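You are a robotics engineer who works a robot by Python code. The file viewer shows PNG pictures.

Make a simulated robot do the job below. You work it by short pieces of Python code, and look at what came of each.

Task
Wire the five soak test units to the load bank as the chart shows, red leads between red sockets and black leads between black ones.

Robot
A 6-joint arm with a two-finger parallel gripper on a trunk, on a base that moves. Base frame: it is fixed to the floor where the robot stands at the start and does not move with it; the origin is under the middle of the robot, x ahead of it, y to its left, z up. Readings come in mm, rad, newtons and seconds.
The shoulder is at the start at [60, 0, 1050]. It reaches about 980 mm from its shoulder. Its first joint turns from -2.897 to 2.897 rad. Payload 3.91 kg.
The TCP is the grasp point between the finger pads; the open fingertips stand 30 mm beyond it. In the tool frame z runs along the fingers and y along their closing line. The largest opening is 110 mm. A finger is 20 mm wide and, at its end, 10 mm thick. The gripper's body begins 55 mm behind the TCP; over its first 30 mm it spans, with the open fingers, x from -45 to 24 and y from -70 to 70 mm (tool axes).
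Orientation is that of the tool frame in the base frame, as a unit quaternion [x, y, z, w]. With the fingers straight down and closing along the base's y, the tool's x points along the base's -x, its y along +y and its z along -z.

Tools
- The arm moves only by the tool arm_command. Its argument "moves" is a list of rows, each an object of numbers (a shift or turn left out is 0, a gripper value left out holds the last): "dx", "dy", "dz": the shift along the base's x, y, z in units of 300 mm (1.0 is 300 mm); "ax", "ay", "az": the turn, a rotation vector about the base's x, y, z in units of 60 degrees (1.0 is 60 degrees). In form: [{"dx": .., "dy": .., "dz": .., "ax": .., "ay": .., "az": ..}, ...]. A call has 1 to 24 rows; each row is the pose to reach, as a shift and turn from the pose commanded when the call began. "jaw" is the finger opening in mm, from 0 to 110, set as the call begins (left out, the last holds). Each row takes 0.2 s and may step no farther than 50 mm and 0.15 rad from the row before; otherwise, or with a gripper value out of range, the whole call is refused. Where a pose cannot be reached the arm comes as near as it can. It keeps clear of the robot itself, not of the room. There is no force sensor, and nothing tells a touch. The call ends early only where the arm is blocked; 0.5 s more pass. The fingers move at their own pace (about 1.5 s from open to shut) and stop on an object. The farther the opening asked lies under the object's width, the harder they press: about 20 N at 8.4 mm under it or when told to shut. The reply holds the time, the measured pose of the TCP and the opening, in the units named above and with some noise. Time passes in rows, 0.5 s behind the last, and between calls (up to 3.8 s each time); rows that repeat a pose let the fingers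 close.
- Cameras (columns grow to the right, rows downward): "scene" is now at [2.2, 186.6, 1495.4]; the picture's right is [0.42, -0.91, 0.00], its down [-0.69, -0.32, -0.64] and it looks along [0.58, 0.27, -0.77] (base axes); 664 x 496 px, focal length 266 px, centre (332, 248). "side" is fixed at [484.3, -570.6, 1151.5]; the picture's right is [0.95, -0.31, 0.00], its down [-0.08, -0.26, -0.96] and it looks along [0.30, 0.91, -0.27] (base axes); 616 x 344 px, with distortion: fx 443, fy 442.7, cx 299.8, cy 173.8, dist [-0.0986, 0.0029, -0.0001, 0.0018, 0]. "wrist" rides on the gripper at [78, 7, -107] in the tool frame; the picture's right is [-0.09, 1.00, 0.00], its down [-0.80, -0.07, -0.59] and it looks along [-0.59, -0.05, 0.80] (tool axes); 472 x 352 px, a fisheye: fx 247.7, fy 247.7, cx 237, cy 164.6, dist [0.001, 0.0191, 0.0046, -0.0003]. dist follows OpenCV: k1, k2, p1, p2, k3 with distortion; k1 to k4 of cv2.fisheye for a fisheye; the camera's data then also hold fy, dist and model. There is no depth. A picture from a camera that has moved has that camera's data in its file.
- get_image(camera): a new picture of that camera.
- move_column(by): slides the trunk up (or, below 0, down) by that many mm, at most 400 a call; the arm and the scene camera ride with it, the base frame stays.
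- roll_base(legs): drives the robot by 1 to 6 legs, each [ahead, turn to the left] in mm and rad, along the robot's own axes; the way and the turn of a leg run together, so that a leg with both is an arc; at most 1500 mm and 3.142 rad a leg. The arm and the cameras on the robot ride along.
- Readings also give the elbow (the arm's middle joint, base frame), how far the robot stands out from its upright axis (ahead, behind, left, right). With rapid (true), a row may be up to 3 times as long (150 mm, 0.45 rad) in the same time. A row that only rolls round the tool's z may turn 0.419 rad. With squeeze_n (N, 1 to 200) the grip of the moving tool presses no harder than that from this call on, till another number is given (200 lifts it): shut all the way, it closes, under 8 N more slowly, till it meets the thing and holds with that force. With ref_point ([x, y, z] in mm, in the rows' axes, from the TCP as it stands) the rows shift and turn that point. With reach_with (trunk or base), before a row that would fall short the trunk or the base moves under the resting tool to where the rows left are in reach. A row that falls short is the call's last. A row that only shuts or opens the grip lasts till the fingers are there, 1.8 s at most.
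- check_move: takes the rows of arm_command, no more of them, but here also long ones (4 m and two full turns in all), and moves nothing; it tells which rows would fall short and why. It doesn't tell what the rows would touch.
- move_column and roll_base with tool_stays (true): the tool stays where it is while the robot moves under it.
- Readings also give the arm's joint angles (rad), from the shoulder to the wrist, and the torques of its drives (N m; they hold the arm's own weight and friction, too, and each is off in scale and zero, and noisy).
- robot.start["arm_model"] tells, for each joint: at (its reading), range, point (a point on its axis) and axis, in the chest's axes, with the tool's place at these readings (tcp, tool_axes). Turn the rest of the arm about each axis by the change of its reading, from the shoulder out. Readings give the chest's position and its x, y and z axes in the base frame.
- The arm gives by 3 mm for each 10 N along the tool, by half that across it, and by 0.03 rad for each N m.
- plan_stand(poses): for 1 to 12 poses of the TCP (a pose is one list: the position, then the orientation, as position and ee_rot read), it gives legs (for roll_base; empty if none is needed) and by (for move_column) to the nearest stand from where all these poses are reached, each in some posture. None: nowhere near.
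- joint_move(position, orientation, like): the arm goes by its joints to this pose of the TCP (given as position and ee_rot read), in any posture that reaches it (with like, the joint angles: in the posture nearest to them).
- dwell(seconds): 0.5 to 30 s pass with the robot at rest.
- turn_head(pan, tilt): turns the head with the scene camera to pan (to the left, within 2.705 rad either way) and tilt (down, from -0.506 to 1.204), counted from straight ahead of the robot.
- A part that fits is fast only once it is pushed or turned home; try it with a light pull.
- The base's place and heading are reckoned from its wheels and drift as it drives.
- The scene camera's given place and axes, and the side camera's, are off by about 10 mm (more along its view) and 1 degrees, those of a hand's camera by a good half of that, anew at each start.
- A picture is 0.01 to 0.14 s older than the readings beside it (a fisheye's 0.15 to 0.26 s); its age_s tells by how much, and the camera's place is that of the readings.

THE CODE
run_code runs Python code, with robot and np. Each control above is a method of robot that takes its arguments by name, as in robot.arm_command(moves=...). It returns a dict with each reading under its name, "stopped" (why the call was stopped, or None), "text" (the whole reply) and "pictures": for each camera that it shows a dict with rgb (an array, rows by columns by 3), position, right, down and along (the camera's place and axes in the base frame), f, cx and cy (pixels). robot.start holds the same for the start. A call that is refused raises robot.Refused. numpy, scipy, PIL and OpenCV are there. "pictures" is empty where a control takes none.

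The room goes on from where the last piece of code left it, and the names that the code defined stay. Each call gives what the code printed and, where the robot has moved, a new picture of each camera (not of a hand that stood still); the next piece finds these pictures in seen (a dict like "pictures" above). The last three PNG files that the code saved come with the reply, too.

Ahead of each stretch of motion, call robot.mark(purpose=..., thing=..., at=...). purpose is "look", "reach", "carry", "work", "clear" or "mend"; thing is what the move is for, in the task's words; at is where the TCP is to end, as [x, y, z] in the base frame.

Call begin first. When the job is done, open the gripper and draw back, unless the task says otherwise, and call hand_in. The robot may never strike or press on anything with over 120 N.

Request:
begin()

```text
The code runs in /workdir/runs/start0.
time_s: 0.0
position: [463.1, 73.7, 1107.8]
ee_rot: [0.0, 1.0, 0.0, 0.0]
gripper_width: 110.1
joint angles: [-0.18, 0.063, 0.0, 1.977, 0.0, 1.1, 0.18]
joint torques: [0.46, -11.14, -0.79, -7.88, -0.02, -0.16, -0.08]
elbow: [122.5, 13.9, 1448.4]
trunk travel left (down, up): [-475.0, 135.0]
robot x, y, heading: [-1.6, 2.5, -0.005]
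stands out: [511.0, 260.0, 273.0, 263.0]
chest position: [0.7, 0.0, 1049.1]
chest axes: [[1.0, 0.0, -0.0001], [0.0, 1.0, 0.0], [0.0001, 0.0, 1.0]]
head pan, tilt: [0.435, 0.873]
at 0 s; pictures: scene, wrist, side
```

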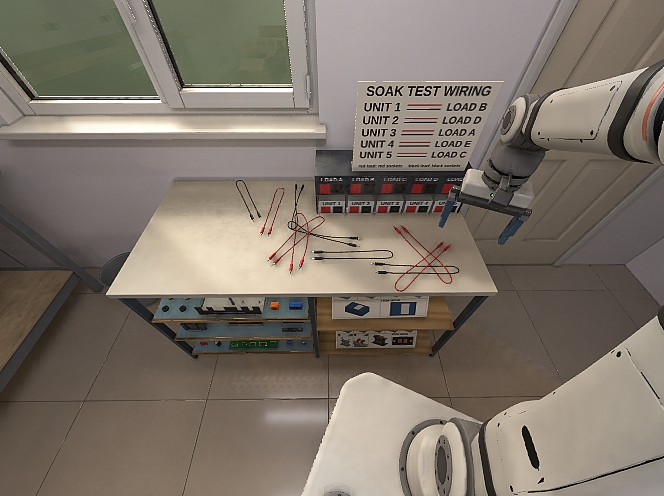

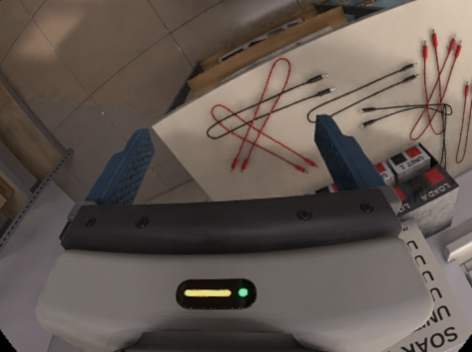

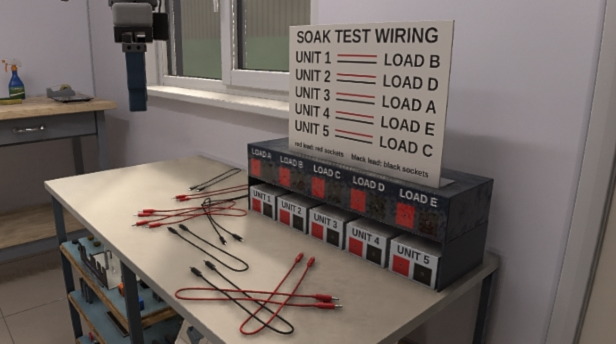

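```python
import pprint, cv2
from PIL import Image
s=robot.start
for k,v in s.items():
    if k!='pictures': print(k, v)
for n,p in s['pictures'].items():
    print(n,{k:(v if k!='rgb' else v.shape) for k,v in p.items()})
def crop(p,box,sc,name):
    rgb=p['rgb'] if isinstance(p,dict) else p
    im=Image.fromarray(rgb).crop(box)
    im=im.resize((int(im.width*sc),int(im.height*sc)),Image.LANCZOS); im.save(name)
crop(s['pictures']['scene'],(200,130,520,310),4,'a.png')
crop(s['pictures']['side'],(110,120,510,344),3.5,'b.png')
crop(s['pictures']['wrist'],(150,0,472,240),4,'c.png')
print([m for m in dir(robot) if not m.startswith('_')])
```

```text
stopped None
text time_s: 0.0
position: [463.1, 73.7, 1107.8]
ee_rot: [0.0, 1.0, 0.0, 0.0]
gripper_width: 110.1
joint angles: [-0.18, 0.063, 0.0, 1.977, 0.0, 1.1, 0.18]
joint torques: [0.46, -11.14, -0.79, -7.88, -0.02, -0.16, -0.08]
elbow: [122.5, 13.9, 1448.4]
trunk travel left (down, up): [-475.0, 135.0]
robot x, y, heading: [-1.6, 2.5, -0.005]
stands out: [511.0, 260.0, 273.0, 263.0]
chest position: [0.7, 0.0, 1049.1]
chest axes: [[1.0, 0.0, -0.0001], [0.0, 1.0, 0.0], [0.0001, 0.0, 1.0]]
head pan, tilt: [0.435, 0.873]
time_s 0.0
position [463.1, 73.7, 1107.8]
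ee_rot [0.0, 1.0, 0.0, 0.0]
gripper_width 110.1
joint angles [-0.18, 0.063, 0.0, 1.977, 0.0, 1.1, 0.18]
joint torques [0.46, -11.14, -0.79, -7.88, -0.02, -0.16, -0.08]
elbow [122.5, 13.9, 1448.4]
trunk travel left (down, up) [-475.0, 135.0]
robot x, y, heading [-1.6, 2.5, -0.005]
stands out [511.0, 260.0, 273.0, 263.0]
chest position [0.7, 0.0, 1049.1]
chest axes [[1.0, 0.0, -0.0001], [0.0, 1.0, 0.0], [0.0001, 0.0, 1.0]]
head pan, tilt [0.435, 0.873]
arm_model {'at': [-0.18047, 0.06336, 0.0, 1.97816, 0.0, 1.10008, 0.18029], 'range': [[-2.86234, 2.86234], [-1.46608, 2.05949], [0.0, 0.0], [0.03491, 2.56563], [-2.86234, 2.86234], [-2.00713, 2.00713], [-3.00197, 3.00197]], 'point': [[59.9, 0.0, -159.8], [59.9, 0.0, 0.2], [67.4, 1.3, 119.9], [121.9, 11.3, 397.0], [242.6, 33.3, 377.0], [463.2, 73.5, 262.9], [463.2, 73.5, 192.9]], 'axis': [[0.0001, 0.0, -1.0], [-0.1794, 0.9838, 0.0], [0.0, 0.0, 0.0], [-0.1794, 0.9838, 0.0], [0.8768, 0.1599, -0.4534], [-0.1794, 0.9838, 0.0], [0.0001, 0.0, -1.0]], 'slides': [False, False, False, False, False, False, False], 'tcp': [463.2, 73.5, 57.9], 'tool_axes': [[-1.0, -0.0001, -0.0001], [-0.0001, 1.0, 0.0], [0.0001, 0.0, -1.0]]}
scene {'position': array([   2.2,  186.6, 1495.4]), 'right': array([ 0.4217, -0.9067,  0.    ]), 'down': array([-0.6944, -0.323 , -0.6431]), 'along': array([ 0.5831,  0.2712, -0.7658]), 'f': 266.5, 'cx': 332.0, 'cy': 248.0, 'age_s': 0.094, 'rgb': (496, 664, 3)}
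wrist {'position': array([ 385.5,   80.2, 1213.3]), 'right': array([ 8.730e-02,  9.962e-01, -9.000e-04]), 'down': array([ 0.8013, -0.0697,  0.5943]), 'along': array([ 0.5918, -0.0526, -0.8043]), 'f': 247.7, 'cx': 237.0, 'cy': 164.6, 'fy': 247.7, 'dist': array([ 0.001 ,  0.0191,  0.0046, -0.0003]), 'model': 'fisheye', 'age_s': 0.17, 'rgb': (352, 472, 3)}
side {'position': array([ 484.3, -570.6, 1151.5]), 'right': array([ 0.9496, -0.3133,  0.    ]), 'down': array([-0.0842, -0.2552, -0.9632]), 'along': array([ 0.3018,  0.9147, -0.2688]), 'f': 443.0, 'cx': 299.8, 'cy': 173.8, 'fy': 442.7, 'dist': array([-0.0986,  0.0029, -0.0001,  0.0018,  0.    ]), 'model': 'radial', 'age_s': 0.074, 'rgb': (344, 616, 3)}
['Refused', 'start']
at 0 s; pictures: a.png, b.png, c.png
```

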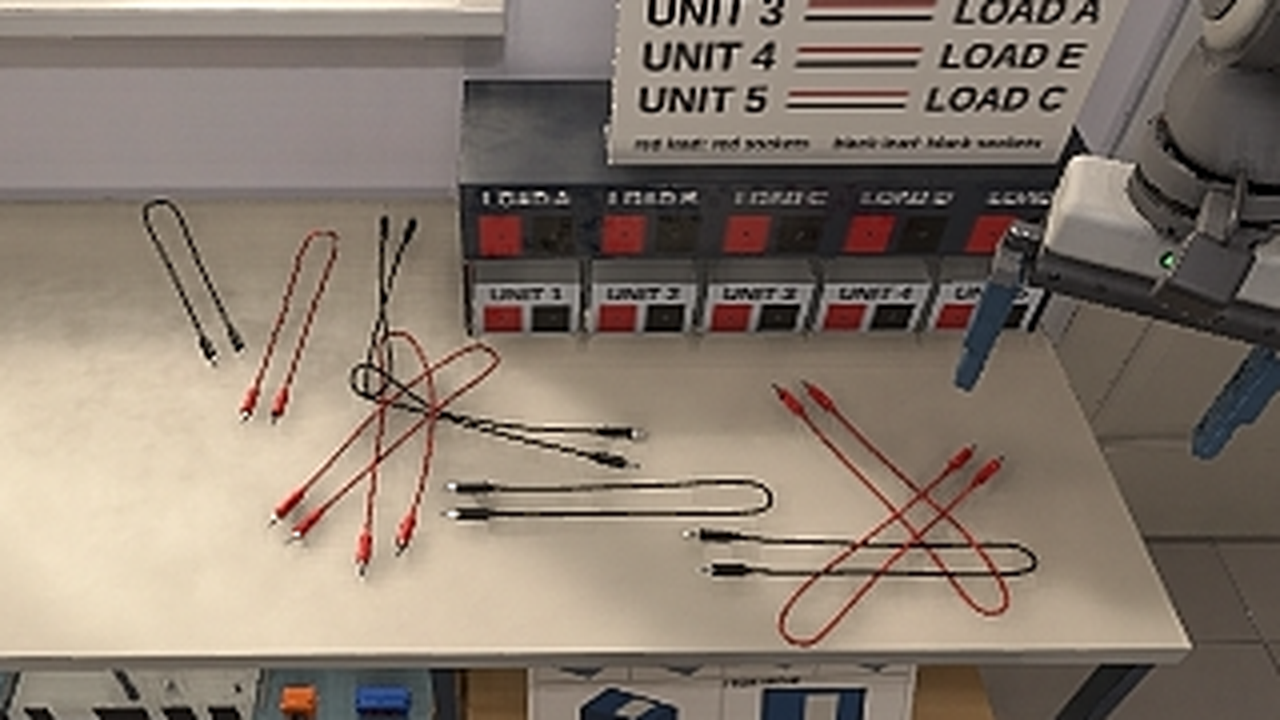

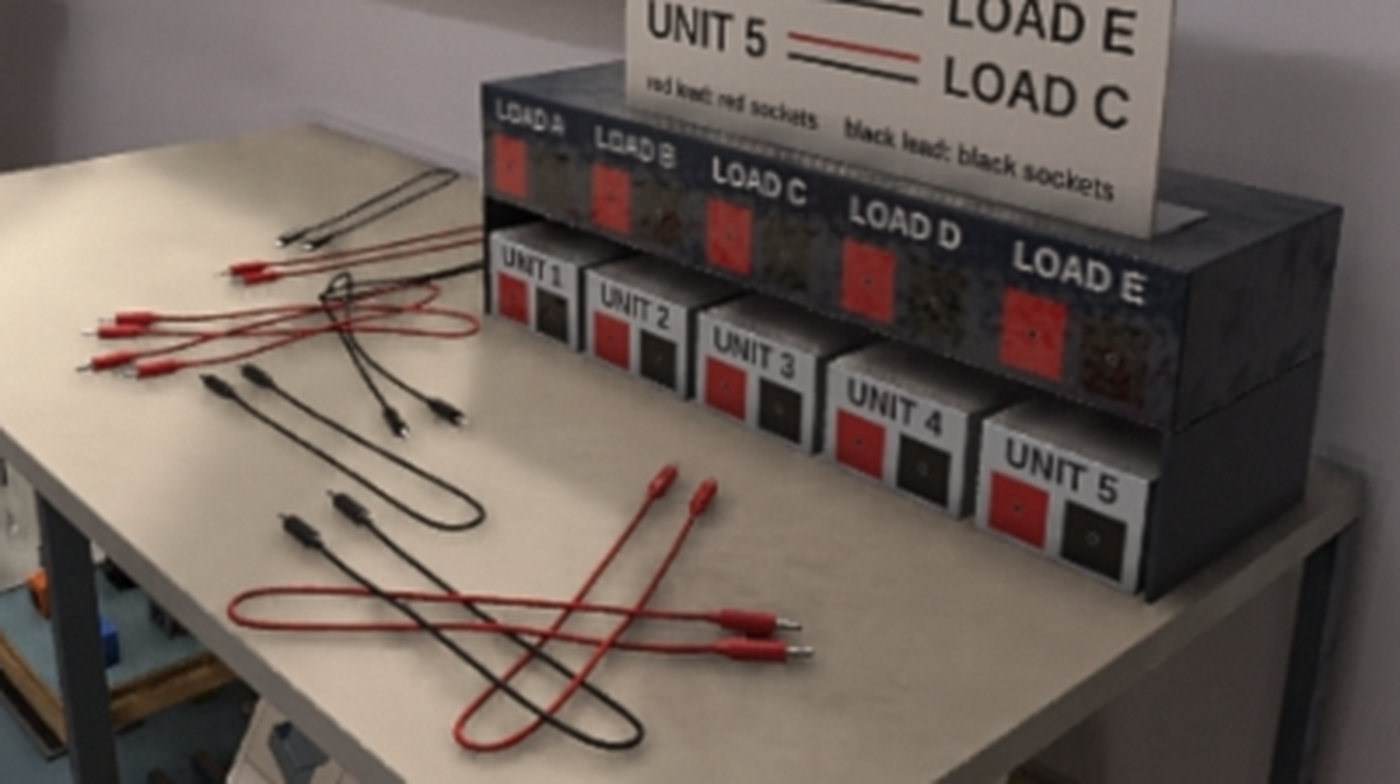

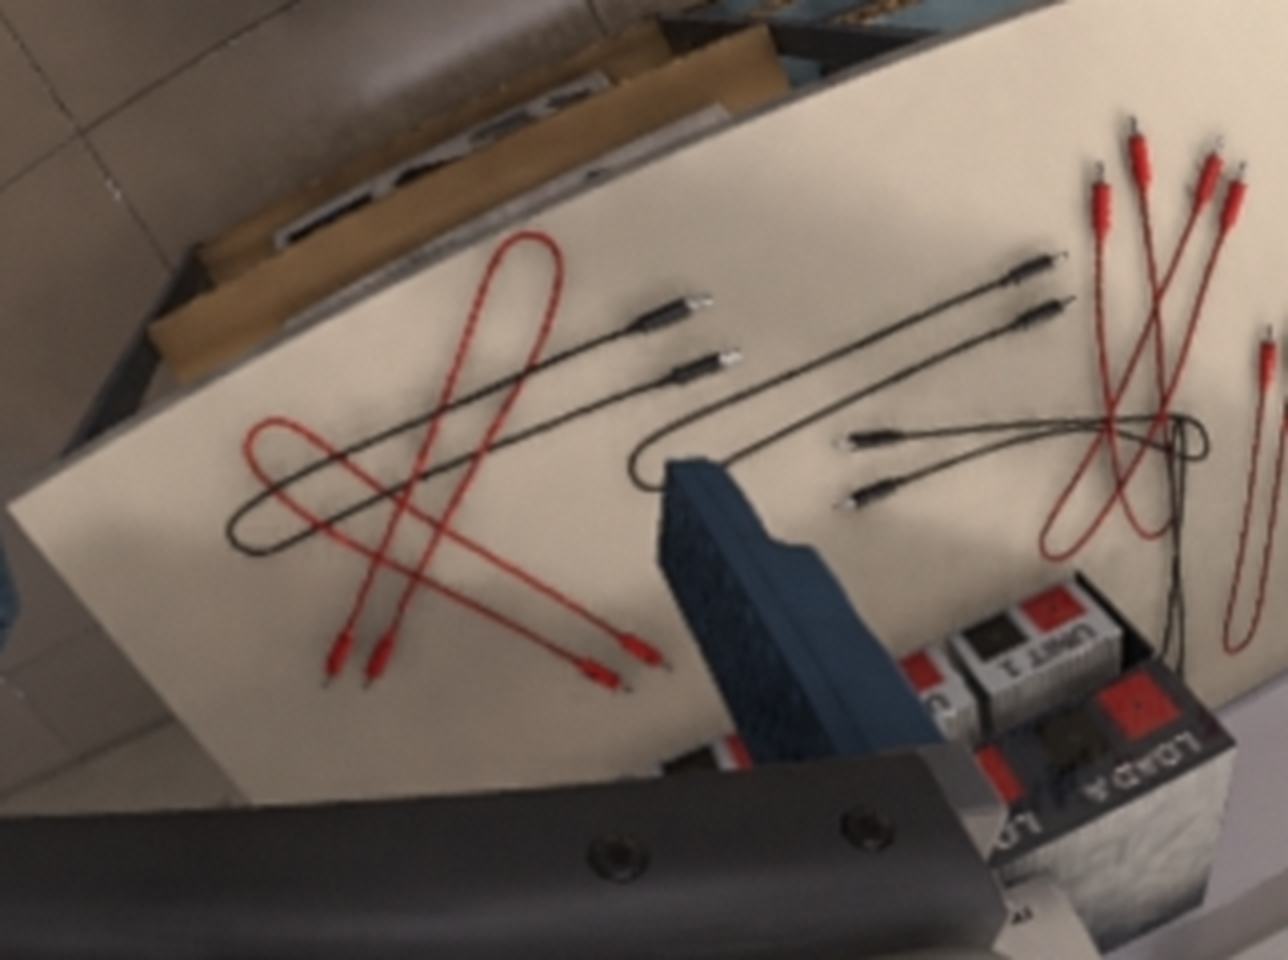

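```python
import time
from scipy.spatial.transform import Rotation as Rot
def grab(cam,n=1):
    ims=[];
    for i in range(n):
        r=robot.get_image(camera=cam); p=r['pictures'][cam]; ims.append(p['rgb'].astype(np.float32))
    p=dict(p); p['rgb']=np.clip(np.mean(ims,0),0,255).astype(np.uint8); p['f32']=np.mean(ims,0); p['read']={k:v for k,v in r.items() if k not in('pictures','text')}
    return p
t=time.time()
S0=grab('scene',6); D0=grab('side',6); W0=grab('wrist',6)
print(time.time()-t)
print(W0['read'])
for p in (S0,D0,W0): print(p['position'],p['along'],p['right'])
crop(S0,(300,160,480,225),7,'a.png')
crop(D0,(235,130,455,300),6,'b.png')
crop(S0,(225,170,475,300),5.5,'c.png')
```

```text
8.745935678482056
{'stopped': None, 'taken': ''}
[   2.2  186.6 1495.4] [ 0.5831  0.2712 -0.7658] [ 0.4217 -0.9067  0.    ]
[ 484.3 -570.6 1151.5] [ 0.3018  0.9147 -0.2688] [ 0.9496 -0.3133  0.    ]
[ 385.5   80.2 1213.3] [ 0.5918 -0.0526 -0.8043] [ 8.730e-02  9.962e-01 -9.000e-04]
at 0 s; pictures: a.png, b.png, c.png
```

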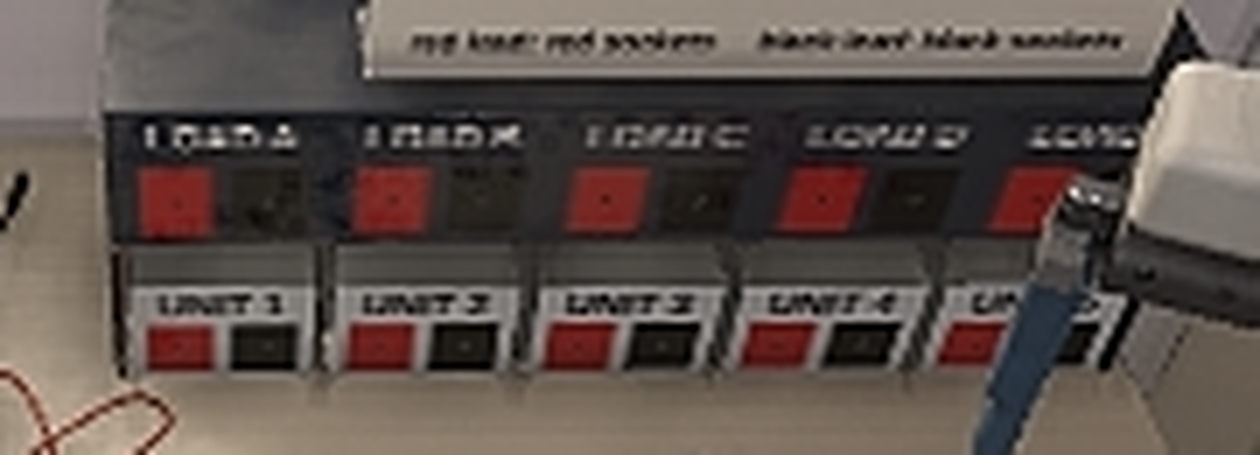

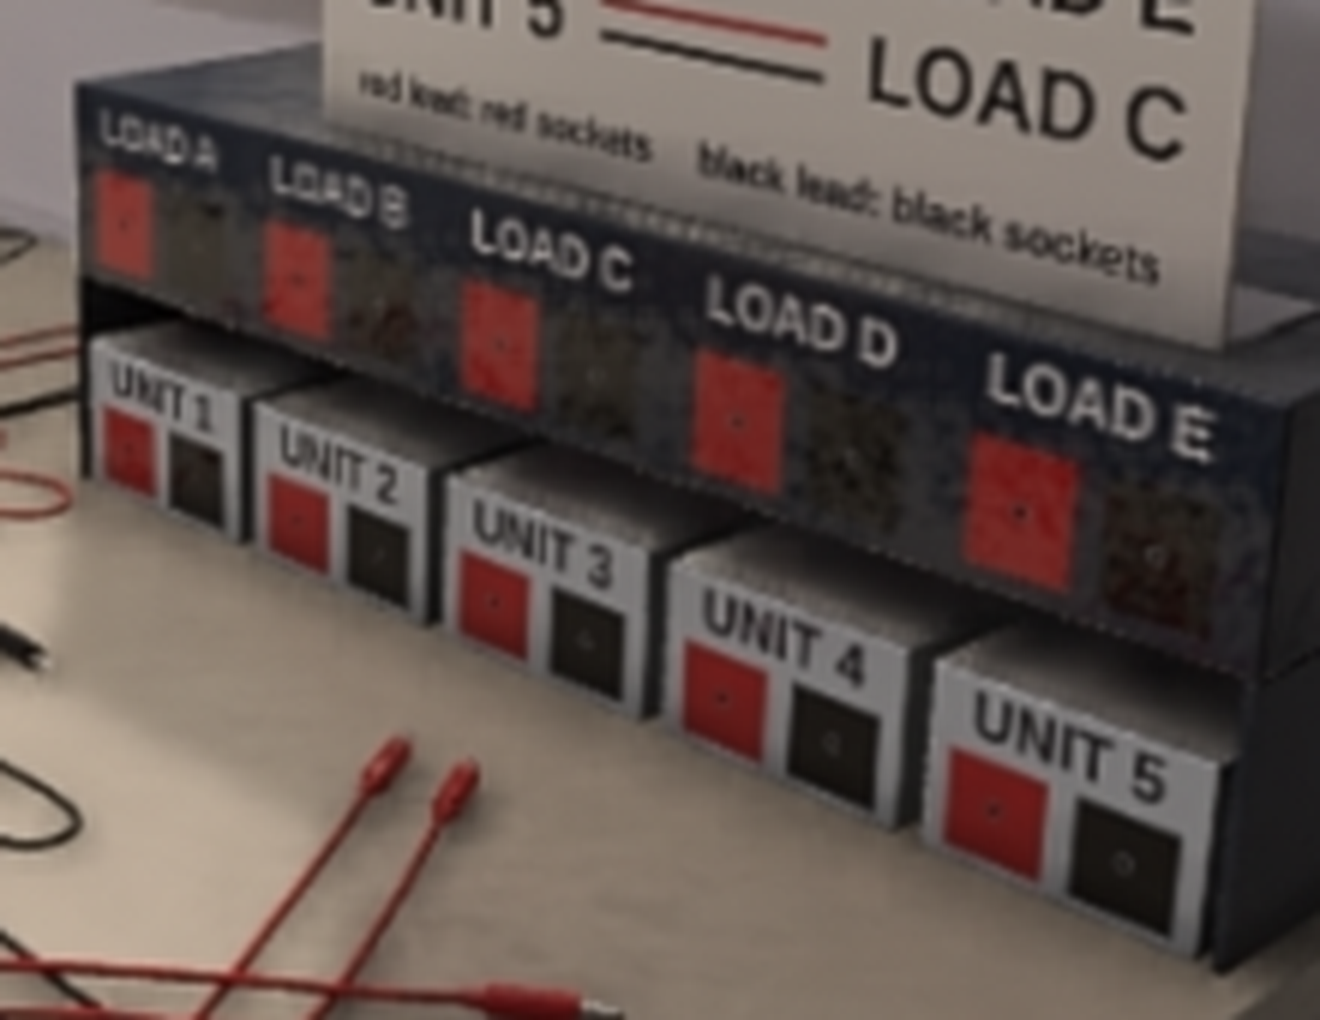

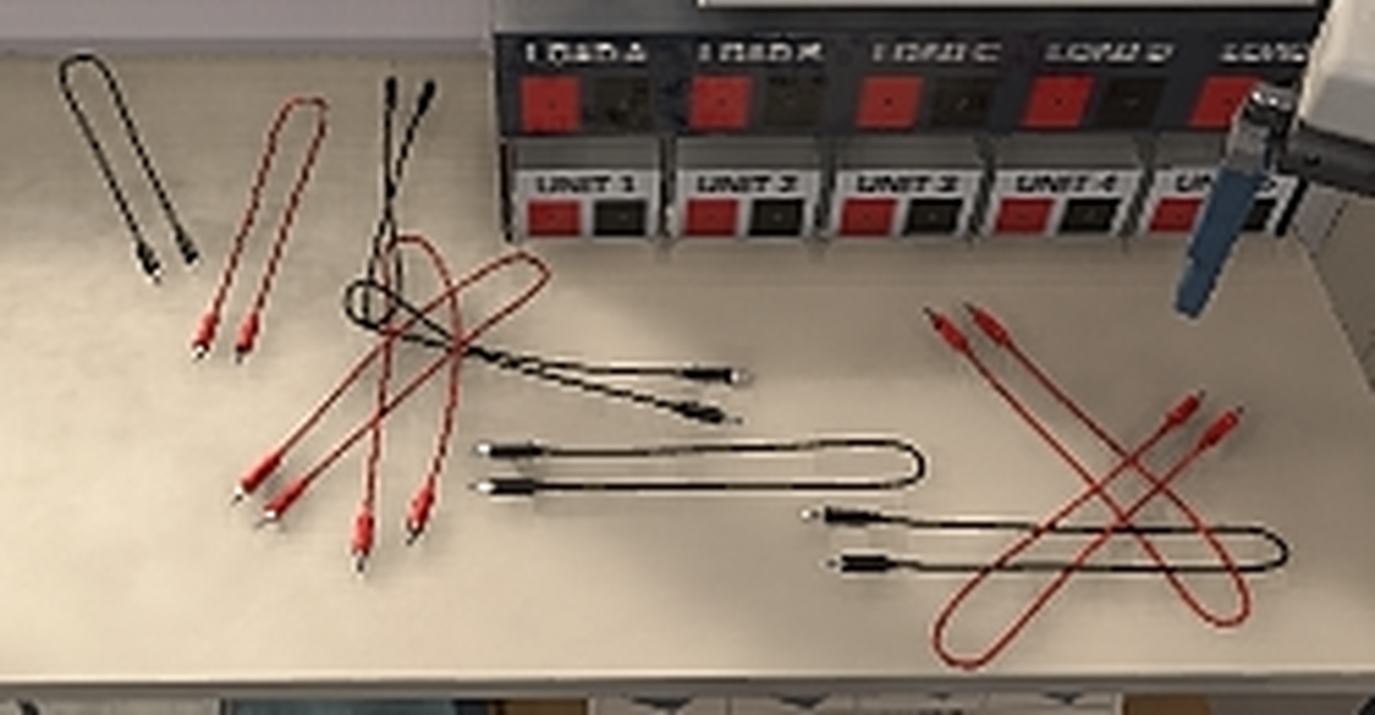

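```python
np.set_printoptions(precision=2,suppress=True,linewidth=160)
def camR(p): 
    R=np.array([p['right'],p['down'],p['along']]).T
    U,_,V=np.linalg.svd(R); return U@V
def proj_c(p,Xc):
    Xc=np.atleast_2d(Xc); f=p['f']; fy=p.get('fy',f); m=p.get('model')
    if m=='fisheye':
        r=np.hypot(Xc[:,0],Xc[:,1]); th=np.arctan2(r,Xc[:,2]); k=p['dist']
        td=th*(1+k[0]*th**2+k[1]*th**4+k[2]*th**6+k[3]*th**8); s=td/np.maximum(r,1e-9)
        x,y=Xc[:,0]*s,Xc[:,1]*s
    else:
        x,y=Xc[:,0]/Xc[:,2],Xc[:,1]/Xc[:,2]
        if m=='radial':
            k1,k2,p1,p2,k3=p['dist']; r2=x*x+y*y; a=1+k1*r2+k2*r2**2+k3*r2**3
            x,y=x*a+2*p1*x*y+p2*(r2+2*x*x), y*a+p1*(r2+2*y*y)+2*p2*x*y
    return np.c_[f*x+p['cx'],fy*y+p['cy']]
def ray_c(p,uv):
    uv=np.atleast_2d(np.array(uv,float)); f=p['f']; fy=p.get('fy',f); m=p.get('model')
    x=(uv[:,0]-p['cx'])/f; y=(uv[:,1]-p['cy'])/fy
    if m=='fisheye':
        td=np.hypot(x,y); th=td.copy(); k=p['dist']
        for i in range(30): th=td/(1+k[0]*th**2+k[1]*th**4+k[2]*th**6+k[3]*th**8)
        s=np.sin(th)/np.maximum(td,1e-12); d=np.c_[x*s,y*s,np.cos(th)]
    else:
        if m=='radial':
            k1,k2,p1,p2,k3=p['dist']; x0,y0=x.copy(),y.copy()
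            for i in range(30):
                r2=x*x+y*y; a=1+k1*r2+k2*r2**2+k3*r2**3
                x,y=(x0-2*p1*x*y-p2*(r2+2*x*x))/a,(y0-p1*(r2+2*y*y)-2*p2*x*y)/a
        d=np.c_[x,y,np.ones_like(x)]
    return d/np.linalg.norm(d,axis=1,keepdims=True)
def proj(p,X): return proj_c(p,(np.atleast_2d(X)-p['position'])@camR(p))
def ray(p,uv): return ray_c(p,uv)@camR(p).T
def tri(obs):
    A=np.zeros((3,3));b=np.zeros(3)
    for p,uv in obs:
        d=ray(p,uv)[0]; M=np.eye(3)-np.outer(d,d); A+=M; b+=M@p['position']
    X=np.linalg.solve(A,b); return X,[ (proj(p,X)[0]-uv).round(1) for p,uv in obs]
def onz(p,uv,z):
    d=ray(p,uv); return p['position']+d*((z-p['position'][2])/d[:,2])[:,None]
def c2p(box,sc,d): return {k:np.array(box[:2])+np.array(v)/sc for k,v in d.items()}
oS=c2p((300,160),7,dict(Ar=(176,203),Ak=(270,203),Br=(392,201),Bk=(482,201),Cr=(605,200),Ck=(698,200),Dr=(821,199),Dk=(912,199),
 U1r=(180,347),U1k=(262,346),U2r=(380,346),U2k=(463,346),U3r=(578,346),U3k=(661,345),U4r=(779,345),U4k=(862,345),U5r=(975,344),topL=(104,111)))
oD=c2p((235,130),6,dict(Ar=(124,222),Br=(297,280),Bk=(377,303),Cr=(500,345),Ck=(594,374),Dr=(737,421),Dk=(851,456),Er=(1020,511),Ek=(1157,553),
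 U1r=(129,452),U1k=(196,481),U2r=(297,521),U2k=(378,554),U3r=(493,601),U3k=(586,639),U4r=(722,696),U4k=(832,741),U5r=(993,809),U5k=(1123,862),topL=(78,82)))
for k in oS:
    if k in oD: print(k,*tri([(S0,oS[k]),(D0,oD[k])]))
crop(D0,(30,145,350,344),4.4,'a.png')
crop(W0,(190,20,472,230),5,'b.png')
crop(S0,(95,160,515,310),3.4,'c.png')
```

```text
Ar [736.42 558.59 855.35] [array([-0.4,  1.9]), array([ 1.6, -2.2])]
Br [786.8  452.37 854.09] [array([-0.5,  2.3]), array([ 2. , -2.9])]
Bk [807.18 407.74 854.6 ] [array([-0.6,  2.3]), array([ 2., -3.])]
Cr [837.96 347.56 852.4 ] [array([-0.7,  2.4]), array([ 2.2, -3.4])]
Ck [858.11 301.3  853.07] [array([-0.7,  2.5]), array([ 2.4, -3.6])]
Dr [888.33 240.7  851.61] [array([-0.8,  2.7]), array([ 2.6, -4. ])]
Dk [909.98 195.61 851.23] [array([-0.9,  2.6]), array([ 2.7, -4.2])]
U1r [737.3  558.92 747.53] [array([-0.4,  2.2]), array([ 2. , -2.7])]
U1k [758.27 515.42 746.85] [array([-0.4,  2.4]), array([ 2.2, -3. ])]
U2r [786.56 451.91 747.81] [array([-0.5,  2.4]), array([ 2.3, -3.1])]
U2k [808.56 407.93 746.66] [array([-0.5,  2.4]), array([ 2.3, -3.2])]
U3r [836.58 346.28 746.85] [array([-0.5,  2.4]), array([ 2.5, -3.5])]
U3k [858.47 302.2  746.09] [array([-0.6,  2.5]), array([ 2.6, -3.7])]
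U4r [886.6  238.92 746.34] [array([-0.7,  2.7]), array([ 2.9, -4.2])]
U4k [908.73 194.57 745.09] [array([-0.7,  2.7]), array([ 3. , -4.3])]
U5r [938.86 134.1  743.32] [array([-0.8,  2.8]), array([ 3.3, -4.9])]
topL [723.93 593.06 912.91] [array([-0.4,  1.8]), array([ 1.4, -2. ])]
at 0 s; pictures: a.png, b.png, c.png
```

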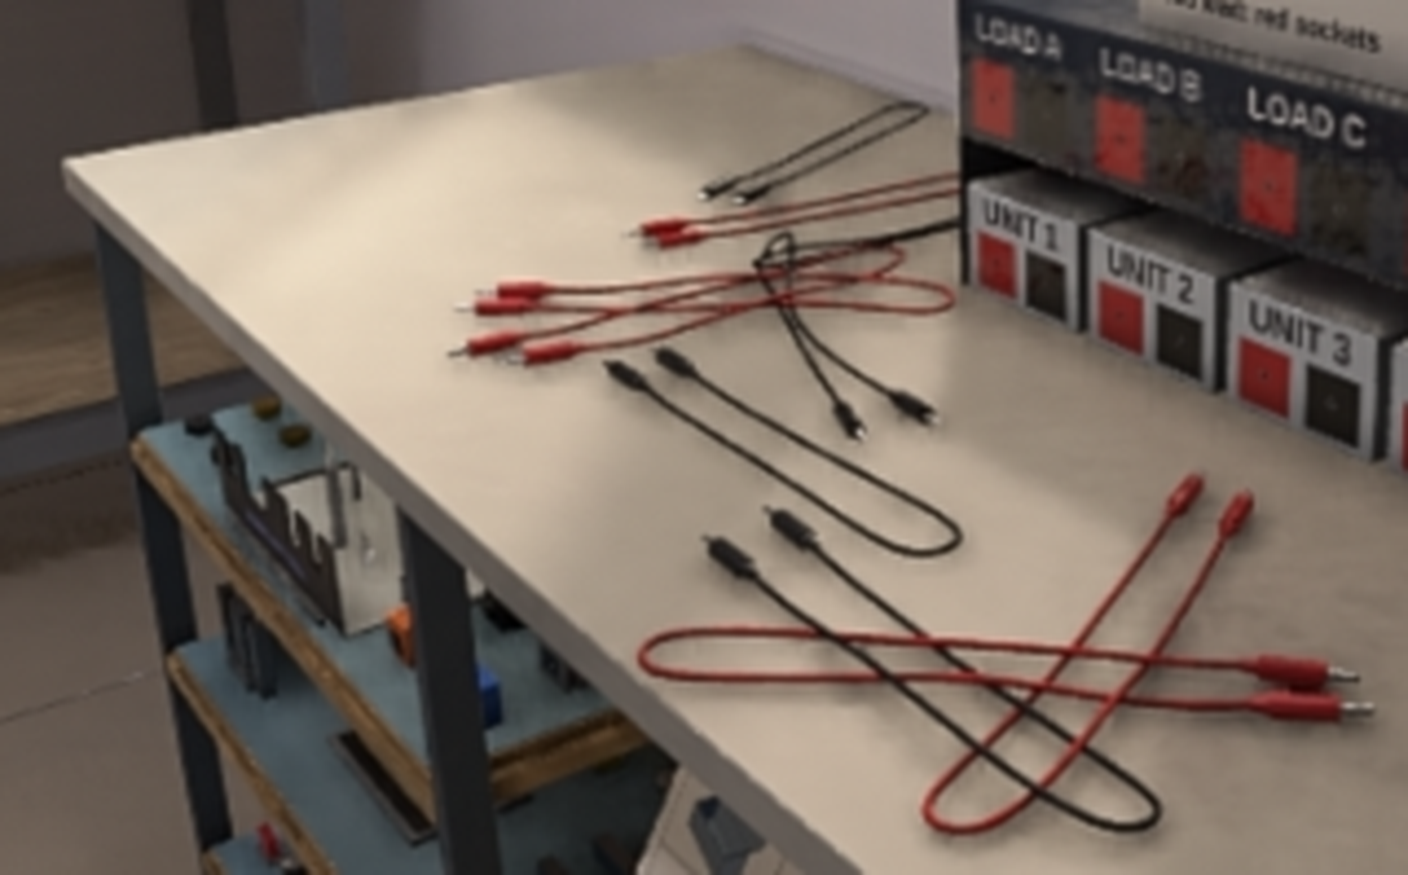

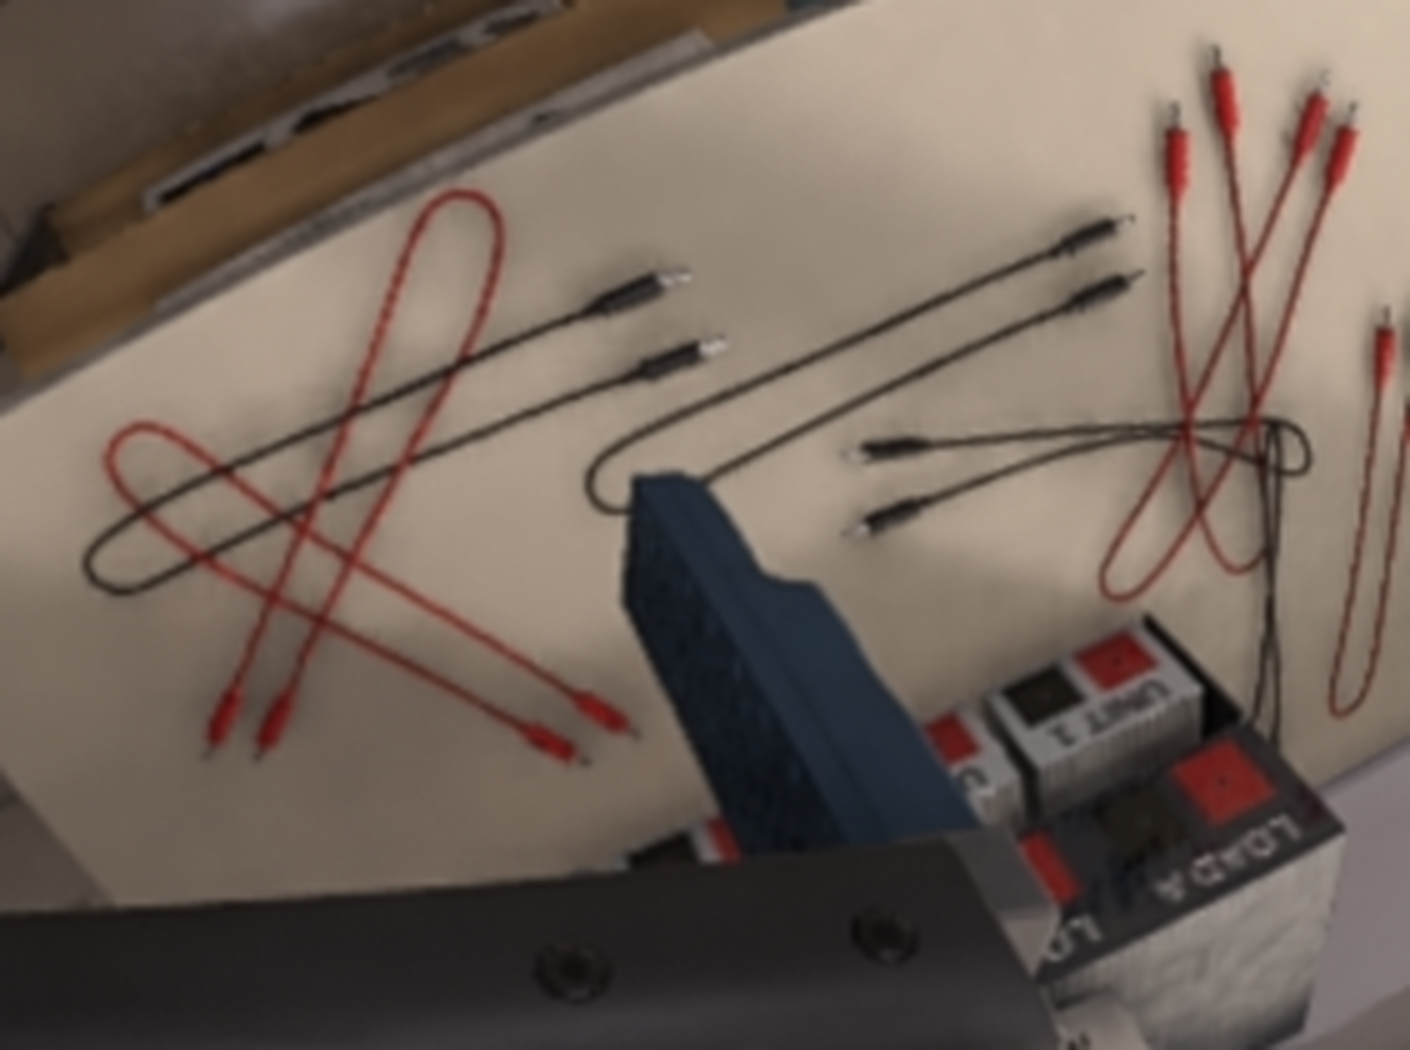

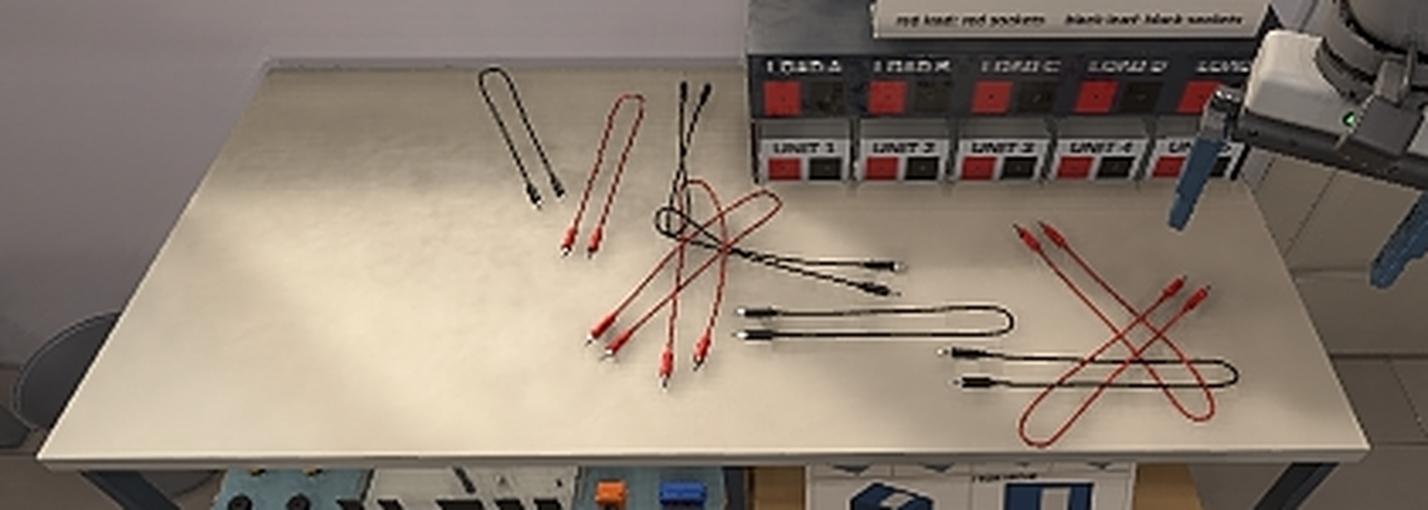

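```python
from scipy.optimize import least_squares
oS.update(c2p((225,170),5.5,dict(K1a=(148,258),K1b=(186,247),R1a=(206,330),R1b=(246,333),K2a=(390,92),K2b=(426,96),R2a=(258,473),R2b=(283,502),R3a=(363,532),R3b=(421,510),K3a=(712,374),K3b=(702,411),K4a=(512,450),K4b=(512,486),K5a=(853,516),K5b=(865,562),R4a=(950,335),R4b=(990,327),R5a=(1183,411),R5b=(1219,428))))
oS.update(c2p((95,160),3.4,dict(FL=(38,458),FR=(1370,447))))
oD.update(c2p((30,145),4.4,dict(R5a=(1288,670),R5b=(1297,706),R4a=(1185,495),R4b=(1236,513),K5a=(791,527),K5b=(730,556),K4a=(675,362),K4b=(627,375),K3a=(912,405),K3b=(847,417),R3a=(492,343),R3b=(551,351),R2a=(521,291),R2b=(501,305),R1a=(663,227),R1b=(680,237),K1a=(718,188),K1b=(752,192),FL=(62,162))))
oW=c2p((190,20),5,dict(R5a=(274,720),R5b=(224,718),R4a=(604,713),R4b=(552,743),K5a=(670,359),K5b=(627,291),K4a=(1100,293),K4b=(1089,235),K3a=(890,516),K3b=(894,447),R3a=(1223,100),R3b=(1176,160),R2a=(1342,157),R2b=(1311,124),R1b=(1384,355),U1r=(1116,659),U1k=(1045,696),Ar=(1221,780),topL=(1343,831)))
oW.update(c2p((150,0),4,dict(FR=(10,508))))
def adj(p,d):
    q=dict(p); R=camR(p)@Rot.from_rotvec(d[3:6]).as_matrix()
    q['position']=p['position']+camR(p)@d[:3]; q['right'],q['down'],q['along']=R.T; return q
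cams=[(S0,oS),(D0,oD),(W0,oW)]
names=[k for k in set(oS)|set(oD)|set(oW) if sum(k in o for _,o in cams)>=2]; names.sort()
X0=np.array([tri([(p,o[k]) for p,o in cams if k in o])[0] for k in names])
isplug=np.array([len(k)==3 and k[0] in 'RK' and k[2] in 'ab' for k in names])
def res(x):
    r=[];X=x[19:].reshape(-1,3)
    for i,(p,o) in enumerate(cams):
        d=x[6*i:6*i+6]; q=adj(p,d); idx=[j for j,k in enumerate(names) if k in o]
        r.append(((proj(q,X[idx])-np.array([o[names[j]] for j in idx]))/0.4).ravel())
        sc=1 if i<2 else .55
        r.append(d/np.array([6,6,10,.012,.012,.012])/sc)
    r.append((X[isplug,2]-x[18])/0.7)
    zu=X[[j for j,k in enumerate(names) if k[0]=='U'],2]; r.append((zu-zu.mean())/.5)
    return np.concatenate(r)
sol=least_squares(res,np.r_[np.zeros(18),720,X0.ravel()],loss='soft_l1')
print(sol.x[:18].reshape(3,6)*[1,1,1,57.3,57.3,57.3],sol.x[18],np.sqrt(np.mean(sol.fun**2)))
P0=dict(zip(names,sol.x[19:].reshape(-1,3)))
S0c,D0c,W0c=[adj(p,sol.x[6*i:6*i+6]) for i,(p,o) in enumerate(cams)]
dS0,dD0,dW0=sol.x[:18].reshape(3,6)
u=P0['U5r']-P0['U1r']; print('angle',np.degrees(np.arctan2(u[0],-u[1])), 'table', np.degrees(np.arctan2(*( (P0['FR']-P0['FL'])[:2]*[1,-1]))))
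for k in names: print(k,P0[k])
```

```text
[[ 1.14 12.26  0.45 -0.36  0.6   0.84]
 [-1.3   3.09  1.46  0.15  0.2  -0.66]
 [ 0.92  2.88 -2.41  0.08  0.51 -0.01]] 729.7341252645093 0.45695581477142183
angle 24.32519243469813 table 24.474264907923256
Ar [729.63 536.64 853.42]
Bk [797.61 386.   853.72]
Br [778.03 430.64 852.74]
Ck [845.93 279.42 853.05]
Cr [826.88 325.69 851.97]
Dk [894.74 173.68 852.5 ]
Dr [874.38 218.74 852.2 ]
FL [  95.23 1032.05  722.78]
FR [ 625.82 -133.62  720.38]
K1a [585.44 802.99 729.75]
K1b [607.69 784.49 729.82]
K3a [648.2  378.65 729.87]
K3b [612.44 373.32 729.84]
K4a [531.36 476.29 729.62]
K4b [504.06 463.31 729.71]
K5a [568.28 255.21 730.1 ]
K5b [538.02 234.89 729.87]
R1a [541.05 722.71 729.71]
R1b [550.75 695.55 729.85]
R2a [447.84 620.78 729.52]
R2b [435.49 594.05 729.72]
R3a [431.79 532.52 729.73]
R3b [463.75 508.56 729.83]
R4a [754.16 238.86 729.4 ]
R4b [771.17 213.57 729.41]
R5a [744.09  74.26 729.83]
R5b [738.8   49.77 729.62]
U1k [750.8  493.75 747.56]
U1r [730.26 537.19 747.55]
U2k [799.24 386.21 747.61]
U2r [778.33 430.71 747.68]
U3k [847.06 280.95 747.69]
U3r [826.36 325.24 747.72]
U4k [894.68 173.73 747.75]
U4r [874.   218.4  747.81]
U5r [922.17 112.67 747.62]
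topL [717.64 570.91 910.41]
at 0 s; pictures: none, as the robot has not moved
```

```python
TH=np.radians(24.4); RB=Rot.from_euler('z',TH).as_matrix(); OB=np.array([730.3,537.0,0])
def b2w(X): return np.asarray(X,float)@RB.T+OB
def w2b(X): return (np.asarray(X,float)-OB)@RB
for k in names: print(k,w2b(P0[k]))
def topview(p,z,xr=(-420,260),yr=(-700,450),sc=1.25,name=None,grid=50):
    ys=np.arange(yr[1],yr[0],-1/sc); xs=np.arange(xr[1],xr[0],-1/sc)
    Y,X=np.meshgrid(ys,xs); Pw=b2w(np.c_[X.ravel(),Y.ravel(),np.full(X.size,z)])
    uv=(proj(p,Pw)-.5).astype(np.float32)
    im=cv2.remap(p['rgb'],uv[:,0].reshape(X.shape),uv[:,1].reshape(X.shape),cv2.INTER_CUBIC)
    if grid:
        ov=im.copy()
        for y in np.arange(np.ceil(yr[0]/grid)*grid,yr[1],grid):
            c=int((yr[1]-y)*sc); cv2.line(ov,(c,0),(c,im.shape[0]),(0,120,255),1); cv2.putText(im,str(int(y)),(c+2,12),0,.38,(255,255,0),1);cv2.putText(ov,str(int(y)),(c+2,12),0,.38,(255,255,0),1)
        for x in np.arange(np.ceil(xr[0]/grid)*grid,xr[1],grid):
            c=int((xr[1]-x)*sc); cv2.line(ov,(0,c),(im.shape[1],c),(0,120,255),1); cv2.putText(im,str(int(x)),(2,c-2),0,.38,(255,255,0),1);cv2.putText(ov,str(int(x)),(2,c-2),0,.38,(255,255,0),1)
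        im=cv2.addWeighted(im,.75,ov,.25,0)
    if name: Image.fromarray(im).save(name)
    return im
topview(S0c,727,name='a.png'); topview(W0c,727,name='b.png'); topview(D0c,727,name='c.png');
```

```text
Ar [ -0.76  -0.05 853.42]
Bk [  -1.09 -165.32  853.72]
Br [  -0.47 -116.58  852.74]
Ck [  -1.1  -282.34  853.05]
Cr [   0.66 -232.33  851.97]
Dk [  -0.34 -398.8   852.5 ]
Dr [  -0.26 -349.36  852.2 ]
FL [-373.84  713.19  722.78]
FR [-372.18 -567.56  720.38]
K1a [-22.04 302.08 729.75]
K1b [ -9.42 276.04 729.82]
K3a [-140.18 -110.29  729.87]
K3b [-174.95 -100.37  729.84]
K4a [-206.26   26.89  729.62]
K4b [-236.48   26.35  729.71]
K5a [-263.96 -189.69  730.1 ]
K5b [-299.91 -195.7   729.87]
R1a [-95.63 247.31 729.71]
R1b [-98.01 218.56 729.85]
R2a [-222.62  192.98  729.52]
R2b [-244.91  173.75  729.72]
R3a [-273.69  119.24  729.73]
R3b [-254.49   84.22  729.83]
R4a [-101.44 -281.37  729.4 ]
R4b [ -96.39 -311.43  729.41]
R5a [-178.6  -427.1   729.83]
R5b [-193.53 -447.22  729.62]
U1k [  0.8  -47.86 747.56]
U1r [  0.05   0.19 747.55]
U2k [   0.49 -165.8   747.61]
U2r [  -0.16 -116.64  747.68]
U3k [   0.55 -281.42  747.69]
U3r [   0.   -232.53  747.72]
U4k [  -0.37 -398.73  747.75]
U4r [  -0.76 -349.51  747.81]
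U5r [  -0.56 -465.69  747.62]
topL [  2.48  36.12 910.41]
at 0 s; pictures: a.png, b.png, c.png
```

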